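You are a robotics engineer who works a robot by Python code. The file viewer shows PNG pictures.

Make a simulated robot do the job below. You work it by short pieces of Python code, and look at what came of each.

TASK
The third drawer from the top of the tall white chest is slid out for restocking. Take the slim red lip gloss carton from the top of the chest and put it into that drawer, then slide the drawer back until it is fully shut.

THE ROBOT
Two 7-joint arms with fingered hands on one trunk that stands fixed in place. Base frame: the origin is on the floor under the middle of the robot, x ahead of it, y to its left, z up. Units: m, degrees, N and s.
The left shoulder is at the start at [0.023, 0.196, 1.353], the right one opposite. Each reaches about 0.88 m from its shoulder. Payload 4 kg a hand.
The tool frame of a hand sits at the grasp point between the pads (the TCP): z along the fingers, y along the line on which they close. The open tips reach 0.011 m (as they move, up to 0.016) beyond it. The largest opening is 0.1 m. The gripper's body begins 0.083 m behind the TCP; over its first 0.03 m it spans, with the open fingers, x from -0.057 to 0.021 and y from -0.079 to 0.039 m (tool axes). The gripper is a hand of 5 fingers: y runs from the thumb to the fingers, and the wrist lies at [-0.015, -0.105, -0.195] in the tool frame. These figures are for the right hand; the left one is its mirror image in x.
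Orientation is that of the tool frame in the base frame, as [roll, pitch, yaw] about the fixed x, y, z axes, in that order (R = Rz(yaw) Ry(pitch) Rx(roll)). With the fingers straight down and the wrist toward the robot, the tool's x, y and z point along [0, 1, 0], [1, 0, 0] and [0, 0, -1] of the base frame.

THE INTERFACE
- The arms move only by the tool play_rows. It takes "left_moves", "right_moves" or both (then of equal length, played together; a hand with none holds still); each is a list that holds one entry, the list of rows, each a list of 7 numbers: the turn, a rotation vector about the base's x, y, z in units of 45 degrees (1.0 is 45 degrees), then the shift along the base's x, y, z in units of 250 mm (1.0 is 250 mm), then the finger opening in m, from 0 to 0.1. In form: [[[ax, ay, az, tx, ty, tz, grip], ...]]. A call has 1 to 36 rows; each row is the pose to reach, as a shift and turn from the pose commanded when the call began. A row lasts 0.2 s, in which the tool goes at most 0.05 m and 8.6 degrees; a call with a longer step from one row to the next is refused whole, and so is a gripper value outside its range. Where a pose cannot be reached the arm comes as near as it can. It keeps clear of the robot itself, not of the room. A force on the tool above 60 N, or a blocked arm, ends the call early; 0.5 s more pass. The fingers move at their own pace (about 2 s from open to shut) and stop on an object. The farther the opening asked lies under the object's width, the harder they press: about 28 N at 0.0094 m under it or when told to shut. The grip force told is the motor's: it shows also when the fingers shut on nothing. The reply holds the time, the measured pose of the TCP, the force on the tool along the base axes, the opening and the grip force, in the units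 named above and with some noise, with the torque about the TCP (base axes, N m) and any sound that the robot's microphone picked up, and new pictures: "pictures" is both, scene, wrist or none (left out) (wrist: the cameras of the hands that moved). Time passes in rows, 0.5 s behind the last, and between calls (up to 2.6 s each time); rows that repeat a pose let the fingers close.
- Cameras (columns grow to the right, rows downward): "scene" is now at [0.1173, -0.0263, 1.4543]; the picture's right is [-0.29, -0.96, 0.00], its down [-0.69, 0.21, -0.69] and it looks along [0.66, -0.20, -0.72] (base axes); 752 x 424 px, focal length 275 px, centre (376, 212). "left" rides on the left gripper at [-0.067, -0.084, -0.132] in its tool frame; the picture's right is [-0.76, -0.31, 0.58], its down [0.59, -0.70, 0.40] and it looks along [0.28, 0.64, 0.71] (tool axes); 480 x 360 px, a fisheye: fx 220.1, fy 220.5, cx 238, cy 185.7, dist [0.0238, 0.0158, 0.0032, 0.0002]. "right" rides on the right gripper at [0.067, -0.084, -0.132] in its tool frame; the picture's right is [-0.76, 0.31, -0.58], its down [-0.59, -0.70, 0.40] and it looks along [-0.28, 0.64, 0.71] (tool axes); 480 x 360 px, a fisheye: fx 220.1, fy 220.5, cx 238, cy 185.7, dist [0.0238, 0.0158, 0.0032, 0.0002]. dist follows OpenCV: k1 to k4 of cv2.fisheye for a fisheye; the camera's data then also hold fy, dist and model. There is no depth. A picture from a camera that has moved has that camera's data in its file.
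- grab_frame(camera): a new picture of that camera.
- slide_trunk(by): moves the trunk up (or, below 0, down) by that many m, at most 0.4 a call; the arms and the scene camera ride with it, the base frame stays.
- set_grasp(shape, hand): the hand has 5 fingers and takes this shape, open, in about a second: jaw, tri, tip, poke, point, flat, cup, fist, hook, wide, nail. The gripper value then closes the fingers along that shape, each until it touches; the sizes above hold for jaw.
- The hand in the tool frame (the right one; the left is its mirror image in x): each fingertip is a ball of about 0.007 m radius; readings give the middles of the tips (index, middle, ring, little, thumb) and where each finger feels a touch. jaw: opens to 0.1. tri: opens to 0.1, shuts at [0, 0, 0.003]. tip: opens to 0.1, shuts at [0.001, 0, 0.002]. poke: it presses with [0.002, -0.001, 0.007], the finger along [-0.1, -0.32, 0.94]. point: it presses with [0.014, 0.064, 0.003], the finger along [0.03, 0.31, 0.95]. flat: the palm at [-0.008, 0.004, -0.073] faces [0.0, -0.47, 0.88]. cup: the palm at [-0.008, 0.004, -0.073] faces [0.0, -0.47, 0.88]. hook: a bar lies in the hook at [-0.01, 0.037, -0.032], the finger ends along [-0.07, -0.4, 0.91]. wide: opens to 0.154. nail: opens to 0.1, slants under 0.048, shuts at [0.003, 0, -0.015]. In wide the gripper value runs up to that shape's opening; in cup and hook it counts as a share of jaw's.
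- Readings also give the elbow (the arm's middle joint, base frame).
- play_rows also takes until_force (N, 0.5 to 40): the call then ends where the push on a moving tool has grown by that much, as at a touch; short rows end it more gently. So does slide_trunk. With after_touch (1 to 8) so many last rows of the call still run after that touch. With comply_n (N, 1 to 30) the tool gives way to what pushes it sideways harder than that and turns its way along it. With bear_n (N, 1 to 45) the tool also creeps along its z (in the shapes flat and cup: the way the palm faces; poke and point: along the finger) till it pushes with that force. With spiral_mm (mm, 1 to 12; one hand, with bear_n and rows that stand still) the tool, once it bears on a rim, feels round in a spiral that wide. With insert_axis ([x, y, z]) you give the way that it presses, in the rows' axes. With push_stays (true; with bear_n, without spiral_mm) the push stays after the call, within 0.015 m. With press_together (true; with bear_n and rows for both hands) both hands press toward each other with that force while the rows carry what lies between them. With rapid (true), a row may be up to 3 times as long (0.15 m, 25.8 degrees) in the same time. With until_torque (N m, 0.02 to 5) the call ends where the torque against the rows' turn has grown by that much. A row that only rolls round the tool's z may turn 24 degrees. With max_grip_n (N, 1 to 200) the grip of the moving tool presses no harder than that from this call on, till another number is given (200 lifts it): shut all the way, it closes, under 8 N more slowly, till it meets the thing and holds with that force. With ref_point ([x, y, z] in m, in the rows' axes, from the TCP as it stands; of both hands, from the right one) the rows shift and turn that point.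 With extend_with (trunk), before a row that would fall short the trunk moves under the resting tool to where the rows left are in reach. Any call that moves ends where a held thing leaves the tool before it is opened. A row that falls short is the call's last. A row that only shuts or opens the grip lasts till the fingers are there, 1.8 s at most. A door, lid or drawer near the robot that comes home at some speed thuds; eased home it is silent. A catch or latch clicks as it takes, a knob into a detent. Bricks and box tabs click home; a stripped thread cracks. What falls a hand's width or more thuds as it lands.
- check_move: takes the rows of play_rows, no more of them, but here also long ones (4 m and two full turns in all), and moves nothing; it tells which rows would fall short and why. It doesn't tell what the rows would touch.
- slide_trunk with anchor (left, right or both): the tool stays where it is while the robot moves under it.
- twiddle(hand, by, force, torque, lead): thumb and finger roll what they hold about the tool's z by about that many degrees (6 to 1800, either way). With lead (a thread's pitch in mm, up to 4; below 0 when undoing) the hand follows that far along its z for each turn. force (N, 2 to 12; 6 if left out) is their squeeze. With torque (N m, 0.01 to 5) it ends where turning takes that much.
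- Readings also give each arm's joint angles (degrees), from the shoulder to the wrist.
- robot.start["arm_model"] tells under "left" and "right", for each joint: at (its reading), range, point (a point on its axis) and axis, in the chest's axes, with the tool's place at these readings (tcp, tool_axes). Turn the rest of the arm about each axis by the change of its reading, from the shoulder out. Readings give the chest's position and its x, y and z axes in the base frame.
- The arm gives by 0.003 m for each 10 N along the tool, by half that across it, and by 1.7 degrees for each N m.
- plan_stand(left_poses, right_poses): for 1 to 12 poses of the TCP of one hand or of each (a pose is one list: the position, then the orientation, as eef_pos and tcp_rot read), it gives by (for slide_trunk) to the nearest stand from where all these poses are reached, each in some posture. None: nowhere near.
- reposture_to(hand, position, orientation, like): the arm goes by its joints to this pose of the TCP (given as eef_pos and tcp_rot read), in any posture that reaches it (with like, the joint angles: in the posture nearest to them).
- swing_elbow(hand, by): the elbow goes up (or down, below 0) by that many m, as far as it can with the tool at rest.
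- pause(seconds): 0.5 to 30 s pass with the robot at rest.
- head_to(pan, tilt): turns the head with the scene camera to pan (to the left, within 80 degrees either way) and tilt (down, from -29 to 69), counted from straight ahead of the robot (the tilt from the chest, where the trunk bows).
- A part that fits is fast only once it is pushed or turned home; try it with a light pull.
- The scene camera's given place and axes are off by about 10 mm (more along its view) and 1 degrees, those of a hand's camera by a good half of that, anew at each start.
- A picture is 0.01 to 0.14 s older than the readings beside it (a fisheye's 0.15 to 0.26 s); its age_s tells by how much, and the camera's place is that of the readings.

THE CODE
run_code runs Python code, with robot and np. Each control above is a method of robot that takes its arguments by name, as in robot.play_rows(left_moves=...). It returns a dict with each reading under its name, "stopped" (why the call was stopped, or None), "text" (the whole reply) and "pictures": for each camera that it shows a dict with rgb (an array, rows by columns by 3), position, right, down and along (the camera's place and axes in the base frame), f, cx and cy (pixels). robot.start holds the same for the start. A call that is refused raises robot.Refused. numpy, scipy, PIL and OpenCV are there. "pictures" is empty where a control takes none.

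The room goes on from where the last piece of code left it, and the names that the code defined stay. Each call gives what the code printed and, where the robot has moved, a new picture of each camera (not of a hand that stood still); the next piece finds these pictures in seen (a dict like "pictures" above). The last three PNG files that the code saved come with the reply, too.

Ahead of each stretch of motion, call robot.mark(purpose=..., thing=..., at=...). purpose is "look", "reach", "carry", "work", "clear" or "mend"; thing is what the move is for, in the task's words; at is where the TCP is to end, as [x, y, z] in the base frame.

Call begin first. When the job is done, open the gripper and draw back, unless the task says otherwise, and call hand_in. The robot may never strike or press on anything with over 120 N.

Request:
begin()

```text
The code runs in /workdir/runs/start0.
t: 0.0
left_eef_pos: [0.5517, -0.0277, 1.428]
left_tcp_rot: [179.9, 0.1, 90.0]
left_ft_force: [0.3, -0.6, 0.1]
left_torque: [0.01, -0.01, 0.02]
left_opening: 0.0998
left_finger_force: 0.2
left_shape: jaw
left_fingertips: [[-0.0056, 0.0556, -0.0005], [0.0119, 0.0568, 0.0044], [0.028, 0.0581, -0.0005], [0.0427, 0.0528, -0.021], [-0.0007, -0.0575, 0.0029]]
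left_joint angles: [128.2, 15.5, -97.7, 80.4, -88.2, 82.7, -115.2]
left_elbow: [0.2957, 0.2592, 1.5577]
right_eef_pos: [0.2951, -0.3397, 1.4469]
right_tcp_rot: [179.9, 0.0, 90.0]
right_ft_force: [-0.1, -0.8, -0.4]
right_torque: [0.03, 0.04, 0.03]
right_opening: 0.0998
right_finger_force: 0.1
right_shape: jaw
right_fingertips: [[0.0067, 0.0551, 0.0005], [-0.011, 0.057, 0.0039], [-0.0281, 0.0568, -0.0004], [-0.043, 0.0523, -0.0211], [0.0001, -0.0588, 0.0033]]
right_joint angles: [36.2, 109.3, 14.4, 122.9, 113.0, -89.8, 35.5]
right_elbow: [-0.0242, -0.5192, 1.4691]
trunk travel left (down, up): [-0.55, 0.197]
chest position: [0.0044, -0.0002, 1.3524]
chest axes: [[0.9999, 0.0003, -0.0111], [-0.0002, 1.0, 0.0001], [0.0111, -0.0001, 0.9999]]
head pan, tilt: [-16.8, 46.3]
at 0 s; pictures: scene, right, left
```

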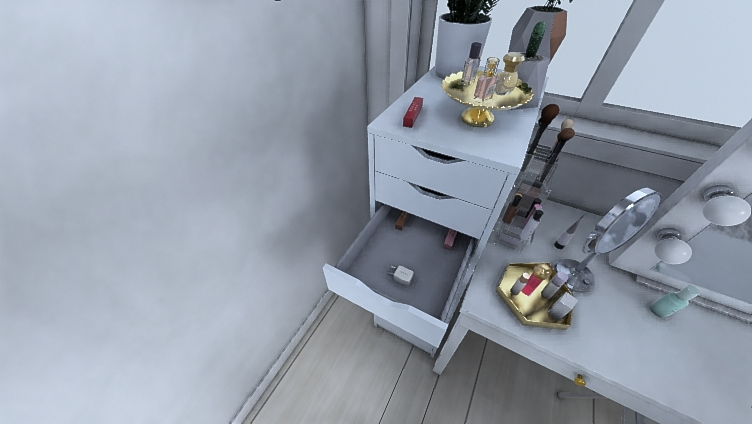

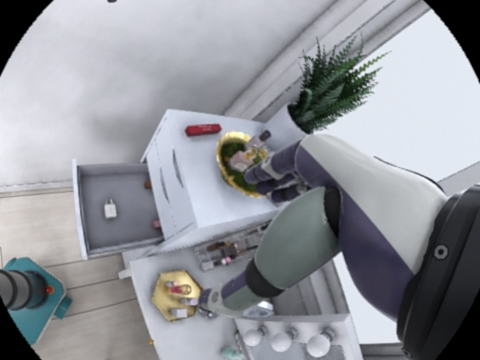

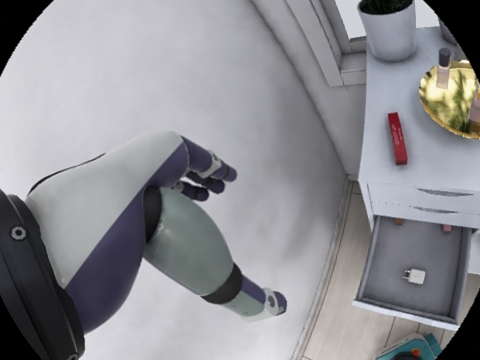

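```python
from PIL import Image
import cv2, json
S=robot.start
print(S.keys())
for k,p in S['pictures'].items():
    print(k,{a:(b if a!='rgb' else b.shape) for a,b in p.items()})
print(S['arm_model'])
def save(p,name,box=None,sc=2):
    im=Image.fromarray(np.asarray(p['rgb']).astype(np.uint8))
    if box: im=im.crop(box)
    im=im.resize((int(im.width*sc),int(im.height*sc)),Image.BICUBIC); im.save(name)
save(S['pictures']['scene'],'s.png',(300,0,620,400),3)
save(S['pictures']['right'],'r.png',(50,70,330,310),4)
save(S['pictures']['left'],'l.png',(320,0,480,360),4)
```

```text
dict_keys(['stopped', 'text', 't', 'left_eef_pos', 'left_tcp_rot', 'left_ft_force', 'left_torque', 'left_opening', 'left_finger_force', 'left_shape', 'left_fingertips', 'left_joint angles', 'left_elbow', 'right_eef_pos', 'right_tcp_rot', 'right_ft_force', 'right_torque', 'right_opening', 'right_finger_force', 'right_shape', 'right_fingertips', 'right_joint angles', 'right_elbow', 'trunk travel left (down, up)', 'chest position', 'chest axes', 'head pan, tilt', 'pictures', 'arm_model'])
scene {'position': array([ 0.1173, -0.0263,  1.4543]), 'right': array([-0.2883, -0.9575,  0.    ]), 'down': array([-0.6923,  0.2085, -0.6908]), 'along': array([ 0.6615, -0.1992, -0.723 ]), 'f': 274.6, 'cx': 376.0, 'cy': 212.0, 'age_s': 0.024, 'rgb': (424, 752, 3)}
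right {'position': array([ 0.21  , -0.2749,  1.5783]), 'right': array([ 0.3076, -0.7571,  0.5764]), 'down': array([-0.7023, -0.5893, -0.3993]), 'along': array([ 0.642 , -0.2819, -0.713 ]), 'f': 220.1, 'cx': 238.0, 'cy': 185.7, 'fy': 220.5, 'dist': array([0.0238, 0.0158, 0.0032, 0.0002]), 'model': 'fisheye', 'age_s': 0.177, 'rgb': (360, 480, 3)}
left {'position': array([ 0.468 , -0.0942,  1.5571]), 'right': array([-0.3066, -0.7577, -0.5759]), 'down': array([-0.7031,  0.5882, -0.3996]), 'along': array([ 0.6416,  0.2825, -0.7132]), 'f': 220.1, 'cx': 238.0, 'cy': 185.7, 'fy': 220.5, 'dist': array([0.0238, 0.0158, 0.0032, 0.0002]), 'model': 'fisheye', 'age_s': 0.201, 'rgb': (360, 480, 3)}
{'left': {'at': [128.23, 15.5, -97.67, 80.45, -88.17, 82.71, -115.17], 'range': [[-66.0, 170.0], [-23.0, 147.0], [-147.0, 147.0], [2.0, 144.0], [-164.0, 164.0], [-115.0, 115.0], [-172.0, 172.0]], 'point': [[0.0195, 0.1254, 0.0003], [0.0195, 0.1964, 0.0003], [0.0974, 0.2239, 0.0617], [0.288, 0.259, 0.2068], [0.351, 0.1809, 0.2404], [0.4398, -0.0124, 0.2743], [0.4734, -0.0124, 0.2307]], 'axis': [[0.0, -1.0, 0.0001], [-0.6191, 0.0001, 0.7853], [-0.7568, -0.2672, -0.5966], [0.5856, 0.1285, -0.8004], [-0.4121, 0.8974, -0.1574], [0.7164, 0.4259, 0.5526], [-0.6107, -0.0001, 0.7918]], 'slides': [False, False, False, False, False, False, False], 'tcp': [0.5472, -0.0274, 0.0805], 'tool_axes': [[-0.0006, 1.0, -0.0003], [0.9999, 0.0006, 0.0112], [0.0112, -0.0003, -0.9999]]}, 'right': {'at': [36.16, 109.28, 14.36, 122.9, 113.01, -89.78, 35.55], 'range': [[-66.0, 170.0], [-23.0, 147.0], [-147.0, 147.0], [2.0, 144.0], [-164.0, 164.0], [-115.0, 115.0], [-172.0, 172.0]], 'point': [[0.0195, -0.125, 0.0003], [0.0195, -0.196, 0.0003], [-0.0006, -0.2932, 0.0278], [-0.0279, -0.5175, 0.115], [0.0433, -0.4813, 0.1844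], [0.1826, -0.356, 0.2908], [0.2162, -0.356, 0.2473]], 'axis': [[0.0, -1.0, 0.0001], [-0.8072, -0.0001, -0.5903], [-0.1949, -0.9439, 0.2667], [-0.7399, 0.32, 0.5917], [0.6465, 0.5815, 0.4939], [0.4605, -0.8136, 0.3551], [0.6108, 0.0002, -0.7918]], 'slides': [False, False, False, False, False, False, False], 'tcp': [0.29, -0.341, 0.0971], 'tool_axes': [[-0.0002, 1.0, 0.0001], [0.9999, 0.0002, 0.0113], [0.0113, 0.0001, -0.9999]]}}
at 0 s; pictures: s.png, r.png, l.png
```

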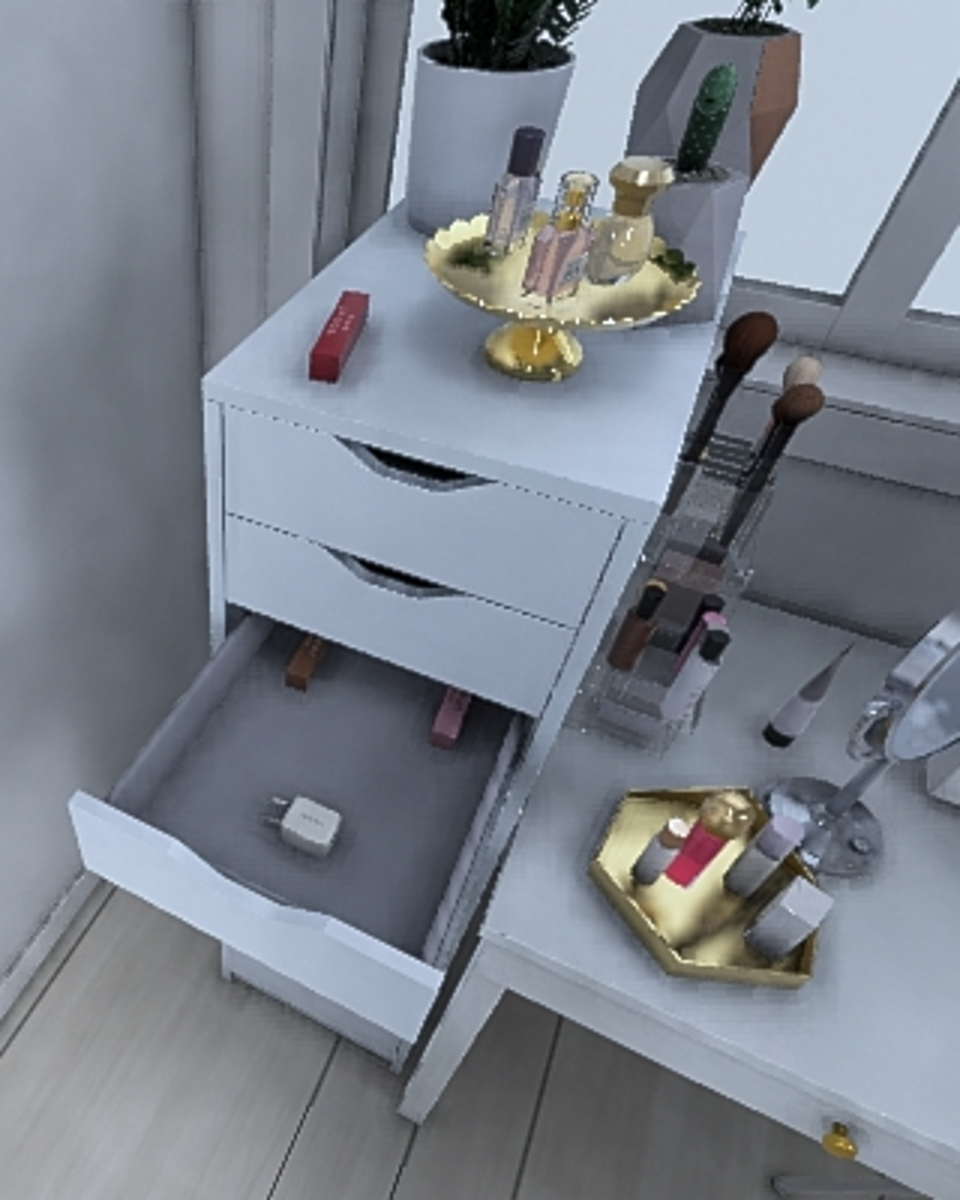

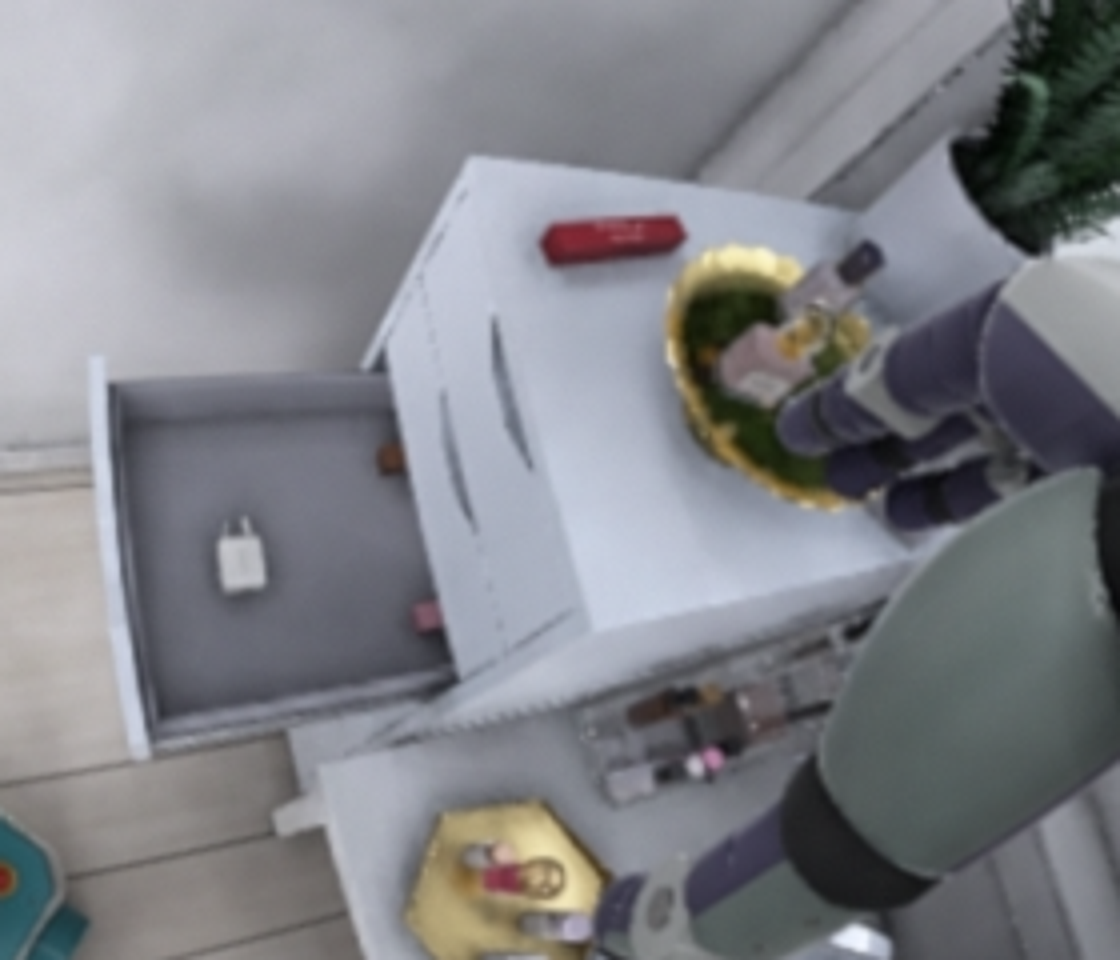

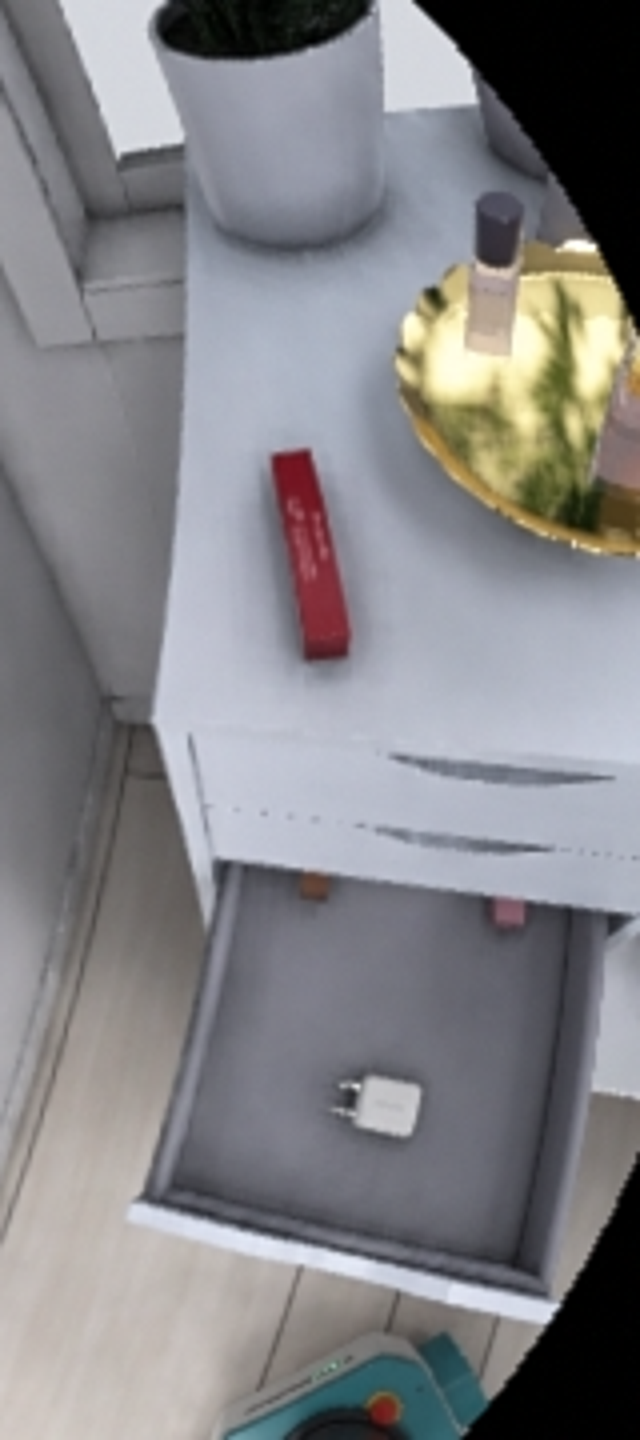

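```python
def ray(p,u,v):
    x=(u-p['cx'])/p['f']; y=(v-p['cy'])/p.get('fy',p['f'])
    if p.get('model')=='fisheye':
        td=np.hypot(x,y); k=p['dist']; t=td
        for _ in range(20):
            f=t*(1+k[0]*t**2+k[1]*t**4+k[2]*t**6+k[3]*t**8)-td
            df=1+3*k[0]*t**2+5*k[1]*t**4+7*k[2]*t**6+9*k[3]*t**8
            t-=f/df
        d=np.array([np.sin(t)*x/td,np.sin(t)*y/td,np.cos(t)])
    else: d=np.array([x,y,1.])
    w=d[0]*np.array(p['right'])+d[1]*np.array(p['down'])+d[2]*np.array(p['along'])
    return np.array(p['position']),w/np.linalg.norm(w)
def proj(p,X):
    d=np.array(X)-p['position']; c=np.array([d@p['right'],d@p['down'],d@p['along']])
    if p.get('model')=='fisheye':
        r=np.hypot(c[0],c[1]); t=np.arctan2(r,c[2]); k=p['dist']
        td=t*(1+k[0]*t**2+k[1]*t**4+k[2]*t**6+k[3]*t**8)
        return np.array([p['cx']+p['f']*td*c[0]/r,p['cy']+p['fy']*td*c[1]/r])
    return np.array([p['cx']+p['f']*c[0]/c[2],p['cy']+p['f']*c[1]/c[2]])
def tri(obs):
    A=np.zeros((3,3));b=np.zeros(3)
    for p,u,v in obs:
        o,d=ray(p,u,v); M=np.eye(3)-np.outer(d,d); A+=M;b+=M@o
    X=np.linalg.solve(A,b)
    return X,[np.round(proj(p,X)-[u,v],1) for p,u,v in obs]
def onz(p,u,v,z):
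    o,d=ray(p,u,v); return o+d*(z-o[2])/d[2]
P=S['pictures']
s=lambda u,v:(P['scene'],300+u/3-.5,v/3-.5)
r=lambda u,v:(P['right'],50+u/4-.5,70+v/4-.5)
l=lambda u,v:(P['left'],320+u/4-.5,v/4-.5)
pts={'top FL':[s(204,379),r(472,157),l(155,718)],
'top FR':[s(661,506),r(594,631)],
'drw front top L outer':[s(69,803),r(88,358),l(129,1217)],
'drw front top R outer':[s(436,985),r(133,758),l(552,1325)],
'charger':[s(313,818),r(241,562),l(390,1104)],
'carton near top':[s(323,355),r(553,240),l(326,638)],
'carton far top':[s(355,293),r(680,224),l(291,453)],
'brown':[s(297,675),r(388,459),l(314,888)],
'pink':[s(444,733),r(427,617),l(509,915)],
'drawer2 bot L':[s(226,601),l(217,860)],
'drawer2 bot R':[s(537,718),r(459,680),l(609,913)],
'nail cap':[s(529,133),r(868,251),l(499,205)],
}
np.set_printoptions(precision=4,suppress=True)
for k,o in pts.items():
    print(k,*tri(o))
    if len(o)==3: print('     hands only',*tri(o[1:]))
save(P['scene'],'s.png',(390,85,440,135),16)
save(P['right'],'r.png',(175,110,235,150),16)
save(P['left'],'l.png',(370,105,430,175),14)
```

```text
top FL [ 0.6531 -0.1668  1.1526] [array([-0.6, -1.5]), array([0.2, 1.4]), array([-0.7,  0.9])]
     hands only [ 0.6488 -0.1664  1.1613] [array([ 0.4, -0. ]), array([-0.2,  0.6])]
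top FR [ 0.4291 -0.3974  1.1447] [array([0.8, 0.6]), array([ 0. , -0.8])]
drw front top L outer [ 0.4632 -0.0058  0.9382] [array([-1.3,  0.6]), array([ 1.5, -0.3]), array([0.6, 1.1])]
     hands only [ 0.4646 -0.0017  0.9289] [array([1. , 0.2]), array([-0.6,  1.1])]
drw front top R outer [ 0.2623 -0.2061  0.9276] [array([1. , 5.3]), array([ 0.5, -4.4]), array([ 3. , -0.8])]
     hands only [ 0.2533 -0.2066  0.8889] [array([-0.5, -0. ]), array([ 0.2, -0.5])]
charger [ 0.4324 -0.1903  0.8773] [array([-0.2,  0.9]), array([ 1.2, -0.8]), array([0.3, 1. ])]
     hands only [ 0.4328 -0.1899  0.8677] [array([ 0.9, -0. ]), array([-0.4,  1.1])]
carton near top [ 0.6208 -0.2481  1.1735] [array([ 0.6, -0.9]), array([0.7, 0.5]), array([-1.2,  1.8])]
     hands only [ 0.618  -0.2479  1.1787] [array([ 1. , -0.2]), array([-0.2,  1.4])]
carton far top [ 0.7086 -0.3095  1.1759] [array([ 0.8, -2. ]), array([0.3, 1.2]), array([-1.7,  1.9])]
     hands only [ 0.7009 -0.3072  1.187 ] [array([ 0.7, -0.2]), array([-0.1,  1. ])]
brown [ 0.5923 -0.2358  0.8628] [array([-0.2,  0.1]), array([ 0.7, -0.2]), array([-0. ,  0.7])]
     hands only [ 0.5931 -0.2357  0.8601] [array([ 0.6, -0. ]), array([-0.2,  0.7])]
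pink [ 0.4881 -0.3396  0.8648] [array([0.7, 0.1]), array([-0.1, -0.2]), array([-0.5,  0.1])]
     hands only [ 0.4873 -0.3402  0.8659] [array([ 0., -0.]), array([-0.1,  0.1])]
drawer2 bot L [ 0.638  -0.18    0.9343] [array([ 0.1, -0. ]), array([-0.1,  0. ])]
drawer2 bot R [ 0.4408 -0.3809  0.9228] [array([-1.4,  1.6]), array([ 0.5, -1.3]), array([ 2.1, -0.5])]
     hands only [ 0.4429 -0.3844  0.9031] [array([-0.1, -0. ]), array([-0. , -0.1])]
nail cap [ 0.658  -0.4009  1.2951] [array([ 1.9, -3.6]), array([0.2, 1.2]), array([-2.4,  3.4])]
     hands only [ 0.6513 -0.3972  1.3041] [array([ 0.9, -0.4]), array([0.1, 1.5])]
at 0 s; pictures: s.png, r.png, l.png
```

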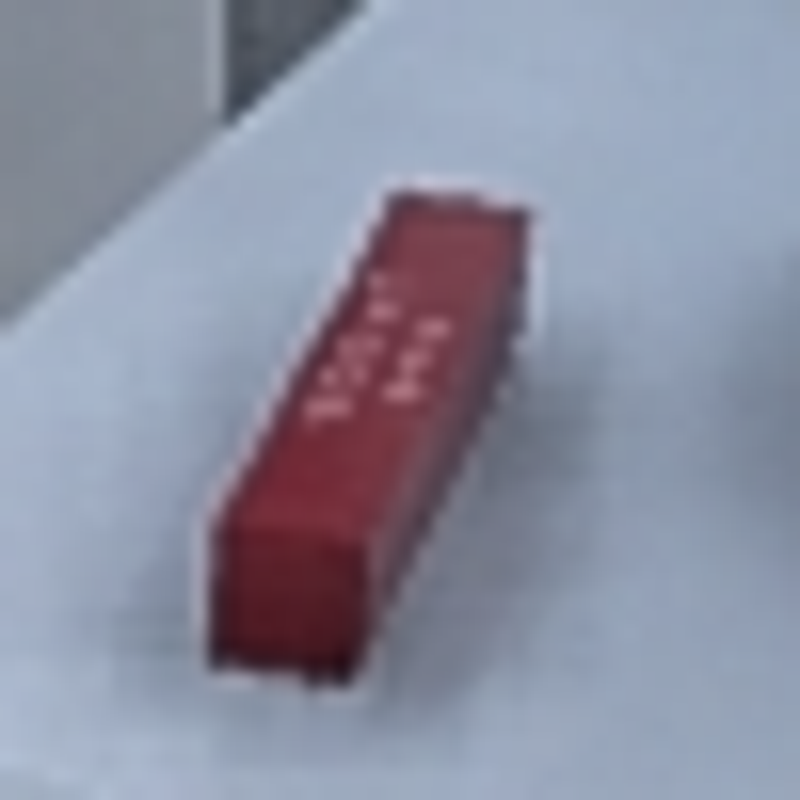

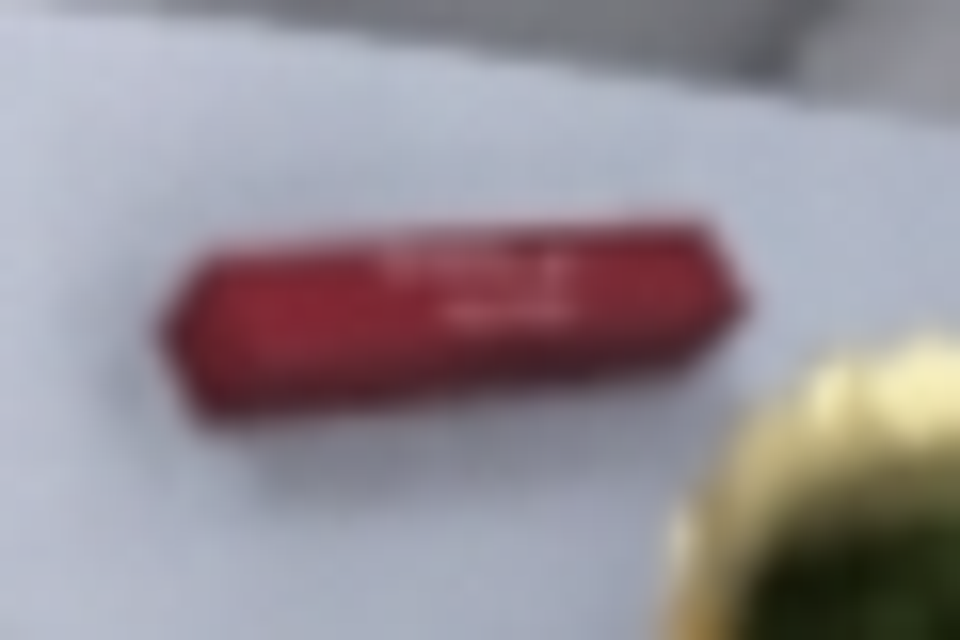

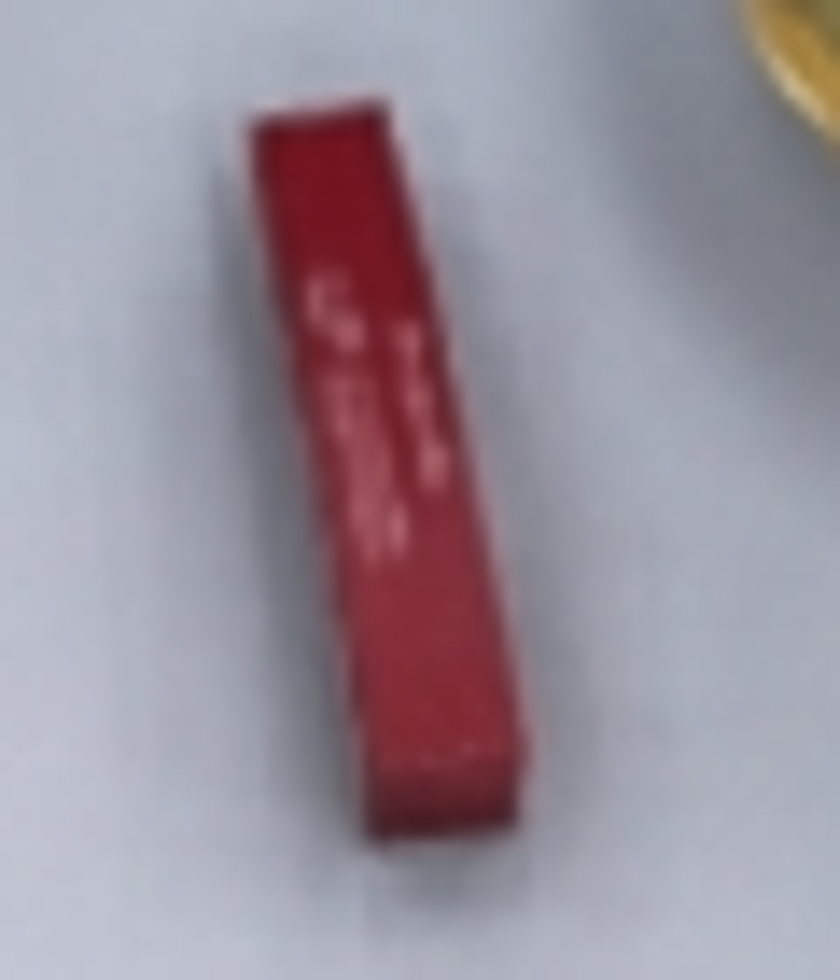

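```python
def avg(cam,n=4):
    ims=[]
    for i in range(n):
        g=robot.grab_frame(camera=cam)
        p=g['pictures'][cam]; ims.append(np.asarray(p['rgb']).astype(float))
    p=dict(p); p['rgb']=np.mean(ims,0); return p
A0={c:avg(c) for c in ['scene','left','right']}
for c in A0: print(c,A0[c]['position'],A0[c]['along'])
save(A0['scene'],'s.png',(315,110,535,350),5)
save(A0['right'],'r.png',(60,100,230,270),7)
save(A0['left'],'l.png',(345,160,480,340),6)
```

```text
scene [ 0.1173 -0.0263  1.4543] [ 0.6615 -0.1992 -0.723 ]
left [ 0.468  -0.0942  1.5571] [ 0.6416  0.2825 -0.7132]
right [ 0.21   -0.2749  1.5783] [ 0.642  -0.2819 -0.713 ]
at 0 s; pictures: s.png, r.png, l.png
```

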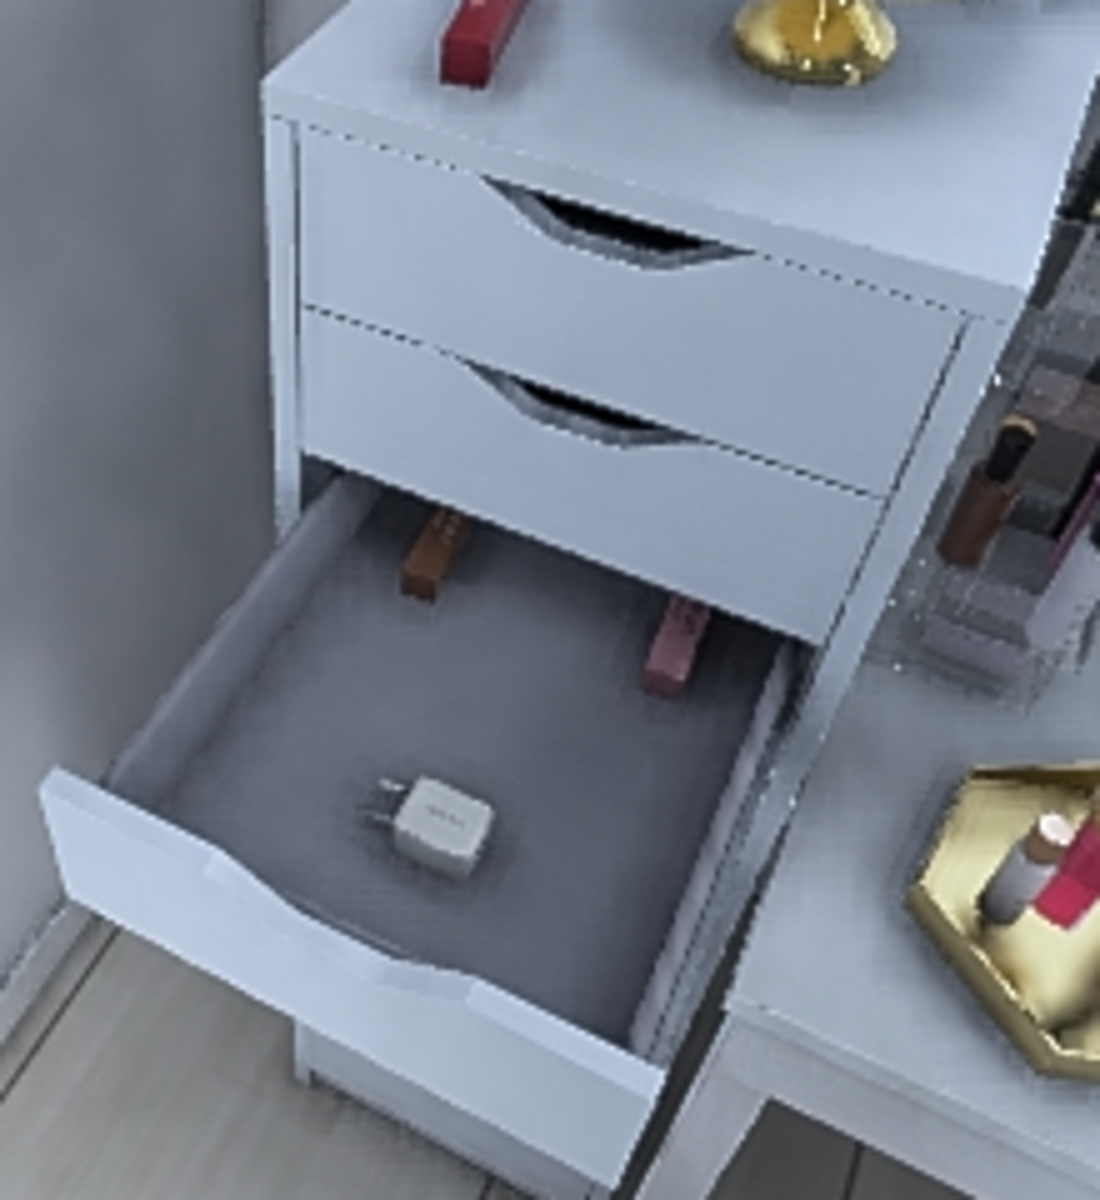

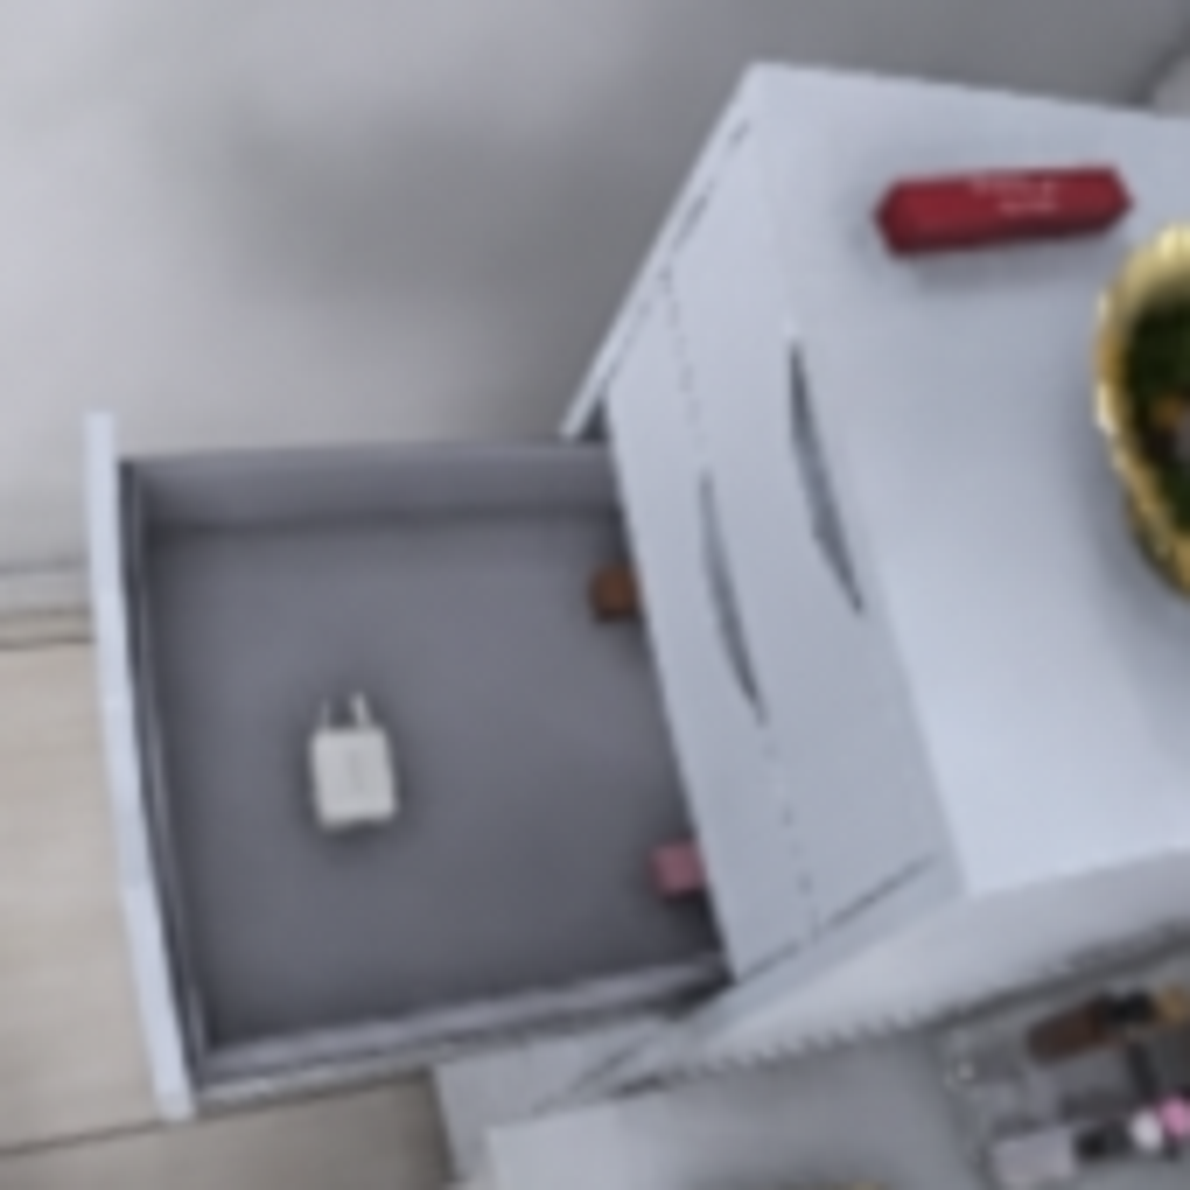

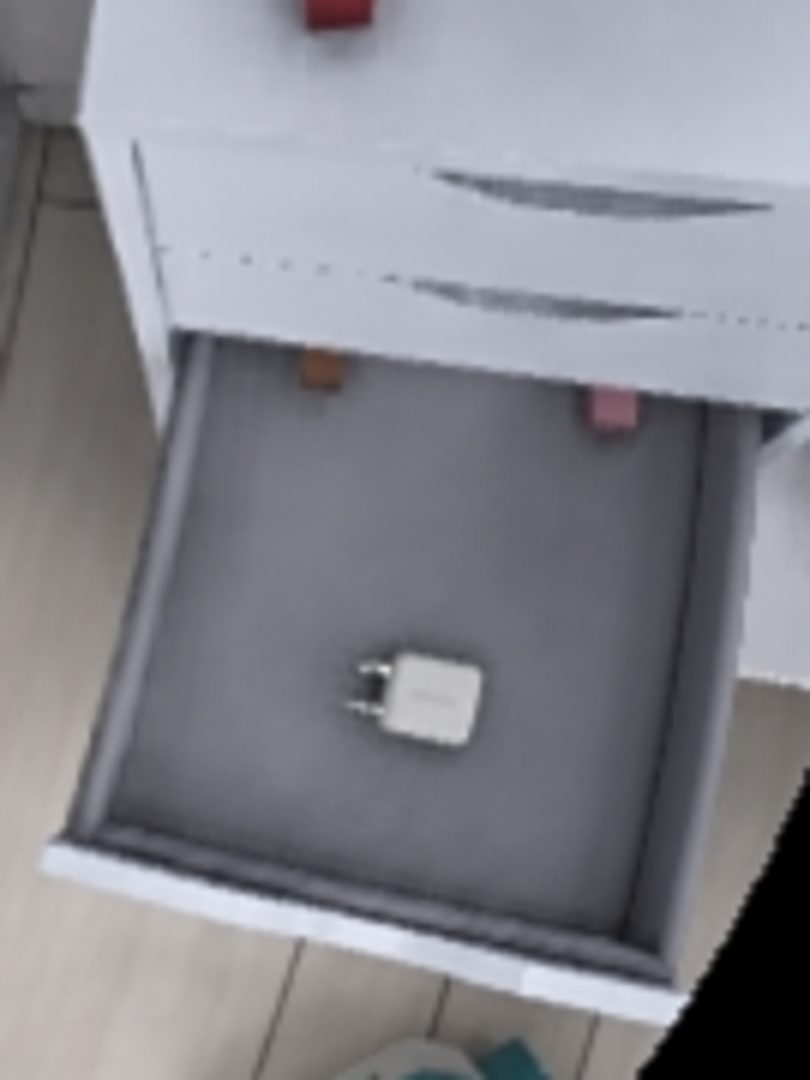

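```python
from scipy.optimize import least_squares
from scipy.spatial.transform import Rotation as Rot
def mk(cam,x0,y0,sc):
    off=0 if cam=='scene' else .5
    return lambda u,v:(cam,x0+u/sc-off,y0+v/sc-off)
s5=mk('scene',315,110,5); r7=mk('right',60,100,7); l6=mk('left',345,160,6)
s16=mk('scene',390,85,16); r16=mk('right',175,110,16); l14=mk('left',370,105,14); s3=mk('scene',300,0,3); l4=mk('left',320,0,4); r4=mk('right',50,70,4)
init=dict(ox=.54,oy=-.283,yaw=np.radians(136),W=.33,H=1.155,w=.29,z1=1.137,h=.105,e=.26,ft=.016,zf=.85,wi=.25,nw=.13,D=.45,
 kx=.66,ky=-.277,kyaw=np.radians(-35),kl=.105,kw=.021,kh=.021,fb=.03,
 c1a=0,c1b=.15,c1z=.87)
names=list(init)
def C(q,a,b,z):
    n=np.array([np.cos(q['yaw']),np.sin(q['yaw']),0]); rr=np.array([-n[1],n[0],0])
    return np.array([q['ox'],q['oy'],z])+a*rr+b*n
def K(q,i,j,k):
    d=np.array([np.cos(q['kyaw']),np.sin(q['kyaw']),0]); lf=np.array([-d[1],d[0],0])
    return np.array([q['kx'],q['ky'],q['H']+k*q['kh']])+i*q['kl']/2*d+j*q['kw']/2*lf
OBS=[
(lambda q:C(q,-q['W']/2,0,q['H']),[s5(263,82),r7(755,64),l6(79,118)]),
(lambda q:C(q,q['W']/2,0,q['H']),[s5(1027,292),r7(972,895)]),
(lambda q:C(q,-q['w']/2,0,q['z1']),[s5(297,123),l6(134,140),r7(748,118)]),
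(lambda q:C(q,q['w']/2,0,q['z1']),[s5(967,315),r7(938,856)]),
(lambda q:C(q,-q['w']/2,0,q['z1']-q['h']),[s5(299,305),l6(157,247),r7(664,272)]),
(lambda q:C(q,q['w']/2,0,q['z1']-q['h']),[s5(888,499),r7(816,933)]),
(lambda q:C(q,-q['w']/2,0,q['z1']-2*q['h']),[s5(301,452),l6(172,328),r7(606,392)]),
(lambda q:C(q,q['w']/2,0,q['z1']-2*q['h']),[s5(823,646),r7(738,984),l6(800,413)]),
(lambda q:C(q,-q['w']/2,q['e'],q['z1']-2*q['h']),[s5(39,792),r7(86,412),l6(41,868)]),
(lambda q:C(q,-q['w']/2,q['e']-q['ft'],q['z1']-2*q['h']),[s5(56,766),r7(113,411),l6(52,842)]),
(lambda q:C(q,q['w']/2,q['e'],q['z1']-2*q['h']),[s5(652,1103),r7(160,1119)]),
(lambda q:C(q,q['w']/2,q['e']-q['ft'],q['z1']-2*q['h']),[s5(665,1072),r7(194,1116)]),
(lambda q:C(q,-q['w']/2,q['e'],q['z1']-3*q['h']),[s5(67,896)]),
(lambda q:C(q,q['w']/2,q['e'],q['z1']-3*q['h']),[s5(614,1192)]),
(lambda q:C(q,-q['nw']/2,0,q['z1']),[s5(480,175),r7(793,330),l6(425,170)]),
(lambda q:C(q,q['nw']/2,0,q['z1']),[s5(758,254),r7(864,620),l6(778,207)]),
(lambda q:C(q,-q['wi']/2,q['e']-q['fb'],q['zf']),[r7(152,530),l6(110,820)]),
(lambda q:C(q,q['wi']/2,q['e']-q['fb'],q['zf']),[r7(212,1046),l6(622,936)]),
(lambda q:C(q,q['c1a'],q['c1b'],q['c1z']),[s5(445,817),r7(354,775),l6(432,699)]),
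(lambda q:C(q,-q['W']/2,0,0),[s5(297,1082)]),
(lambda q:K(q,-1,1,1),[s16(215,522),r16(205,250),l14(364,768)]),
(lambda q:K(q,-1,-1,1),[s16(368,540),l14(526,752)]),
(lambda q:K(q,-1,1,0),[s16(210,668),r16(155,335),l14(366,842)]),
(lambda q:K(q,-1,-1,0),[s16(355,686),r16(200,428),l14(518,828)]),
(lambda q:K(q,1,1,1),[s16(390,192),r16(708,220),l14(248,120)]),
(lambda q:K(q,1,-1,1),[s16(532,208),r16(752,305),l14(385,98)]),
(lambda q:K(q,1,-1,0),[r16(690,372)]),
]
cams=['scene','left','right']
def corr(p,c):
    # c: rotvec and shift in the camera's own axes
    M=np.array([p['right'],p['down'],p['along']]).T
    M2=M@Rot.from_rotvec(c[:3]).as_matrix()
    p2=dict(p); p2['position']=p['position']+M@c[3:]; p2['right'],p2['down'],p2['along']=M2.T
    return p2
sig={'scene':np.array([.012]*3+[.006,.006,.01]),'left':np.array([.007]*3+[.0035,.0035,.006]),'right':np.array([.007]*3+[.0035,.0035,.006])}
def res(x,show=False):
    q=dict(zip(names,x)); cc={c:x[len(names)+6*i:len(names)+6*i+6] for i,c in enumerate(cams)}
    pp={c:corr(A0[c],cc[c]) for c in cams}; R=[]
    for f,os in OBS:
        X=f(q)
        for c,u,v in os:
            e=proj(pp[c],X)-[u,v]; R+=list(e/.5)
            if show and np.abs(e).max()>.9: print(c,X,e)
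    for c in cams: R+=list(cc[c]/sig[c])
    R.append((q['D']-.45)*10)
    return np.array(R)
x0=np.r_[[init[n] for n in names],np.zeros(18)]
o=least_squares(res,x0,loss='soft_l1'); res(o.x,True)
sd=np.sqrt(np.diag(np.linalg.inv(o.jac.T@o.jac)))
q=dict(zip(names,o.x))
for n,v,d in zip(names,o.x,sd): print(n,round(v,4),round(d,4))
CC={c:o.x[len(names)+6*i:len(names)+6*i+6] for i,c in enumerate(cams)}; print(CC,np.degrees(q['yaw']),np.degrees(q['kyaw']))
```

```text
left [ 0.4695 -0.0114  0.9383] [-0.9997 -0.1164]
right [ 0.2545 -0.2067  0.9383] [-0.0993 -2.6963]
right [ 0.2638 -0.216   0.9383] [-0.2114 -3.1186]
scene [ 0.5724 -0.2384  1.145 ] [-0.9008 -0.2694]
right [ 0.5724 -0.2384  1.145 ] [-0.4608 -2.396 ]
left [ 0.5724 -0.2384  1.145 ] [-3.162  -0.3018]
scene [ 0.4902 -0.3202  1.145 ] [-3.3143 -0.8079]
right [ 0.4902 -0.3202  1.145 ] [ 0.0725 -1.476 ]
left [ 0.4607 -0.0384  0.8739] [ 1.727  -0.0252]
ox 0.5313 0.0042
oy -0.2793 0.0035
yaw 2.3535 0.0056
W 0.3227 0.0029
H 1.1613 0.0043
w 0.2902 0.0023
z1 1.145 0.0044
h 0.1033 0.0009
e 0.2467 0.0019
ft 0.0131 0.0008
zf 0.8739 0.0074
wi 0.2397 0.0034
nw 0.1159 0.0031
D 0.45 0.1
kx 0.6589 0.0048
ky -0.2778 0.0038
kyaw -0.6098 0.0079
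kl 0.1063 0.0014
kw 0.0207 0.0006
kh 0.0212 0.0009
fb 0.026 0.0013
c1a 0.0096 0.0011
c1b 0.136 0.0017
c1z 0.8736 0.0063
{'scene': array([-0.0061, -0.01  ,  0.0003,  0.0047, -0.0052, -0.023 ]), 'left': array([-0.0119,  0.0029, -0.0007,  0.0007, -0.0005,  0.0018]), 'right': array([-0.0035,  0.0021,  0.0026, -0.0024, -0.0006, -0.0004])} 134.84608821692973 -34.93646547485074
at 0 s; pictures: none, as the robot has not moved
```

```python
OBS[10]=(OBS[10][0],[s5(652,1103)]); OBS[11]=(OBS[11][0],[s5(665,1072)])
OBS[13]=(OBS[13][0],[s5(614,1192)])
del OBS[14:16]
names.remove('nw')
x0=np.r_[[q[n] for n in names],np.zeros(18)]
o=least_squares(res,x0,loss='soft_l1'); res(o.x,True)
sd=np.sqrt(np.diag(np.linalg.inv(o.jac.T@o.jac)))
q=dict(zip(names,o.x))
print({n:(round(v,4),round(d,4)) for n,v,d in zip(names,o.x,sd)})
CC={c:o.x[len(names)+6*i:len(names)+6*i+6] for i,c in enumerate(cams)}; print(CC,np.degrees(q['yaw']),np.degrees(q['kyaw']))
PC={c:corr(A0[c],CC[c]) for c in cams}
save(A0['scene'],'s.png',(400,0,580,150),6)
save(A0['right'],'r.png',(180,100,320,220),8)
save(A0['left'],'l.png',(380,20,480,170),8)
```

```text
left [ 0.4728 -0.0109  0.9371] [-0.958  -0.1728]
left [ 0.4646 -0.0374  0.8702] [ 1.5877 -0.13  ]
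{'ox': (np.float64(0.5342), np.float64(0.0042)), 'oy': (np.float64(-0.2793), np.float64(0.0033)), 'yaw': (np.float64(2.3504), np.float64(0.0056)), 'W': (np.float64(0.3236), np.float64(0.0028)), 'H': (np.float64(1.16), np.float64(0.0044)), 'w': (np.float64(0.29), np.float64(0.0023)), 'z1': (np.float64(1.1445), np.float64(0.0045)), 'h': (np.float64(0.1037), np.float64(0.001)), 'e': (np.float64(0.2471), np.float64(0.0019)), 'ft': (np.float64(0.013), np.float64(0.0009)), 'zf': (np.float64(0.8702), np.float64(0.0076)), 'wi': (np.float64(0.2412), np.float64(0.0034)), 'D': (np.float64(0.45), np.float64(0.1)), 'kx': (np.float64(0.6615), np.float64(0.0048)), 'ky': (np.float64(-0.2789), np.float64(0.0036)), 'kyaw': (np.float64(-0.6119), np.float64(0.008)), 'kl': (np.float64(0.1069), np.float64(0.0014)), 'kw': (np.float64(0.0207), np.float64(0.0006)), 'kh': (np.float64(0.0214), np.float64(0.0009)), 'fb': (np.float64(0.0261), np.float64(0.0013)), 'c1a': (np.float64(0.0098), np.float64(0.0011)), 'c1b': (np.float64(0.136), np.float64(0.0017)), 'c1z': (np.float64(0.8718), np.float64(0.0063))}
{'scene': array([-0.0051, -0.009 ,  0.0037,  0.0033, -0.0058, -0.0205]), 'left': array([-0.0057,  0.0012, -0.0007, -0.0001,  0.0002,  0.0013]), 'right': array([-0.0014,  0.0014,  0.0045, -0.0014,  0.0002,  0.0018])} 134.66727626614085 -35.06120039351071
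at 0 s; pictures: s.png, r.png, l.png
```

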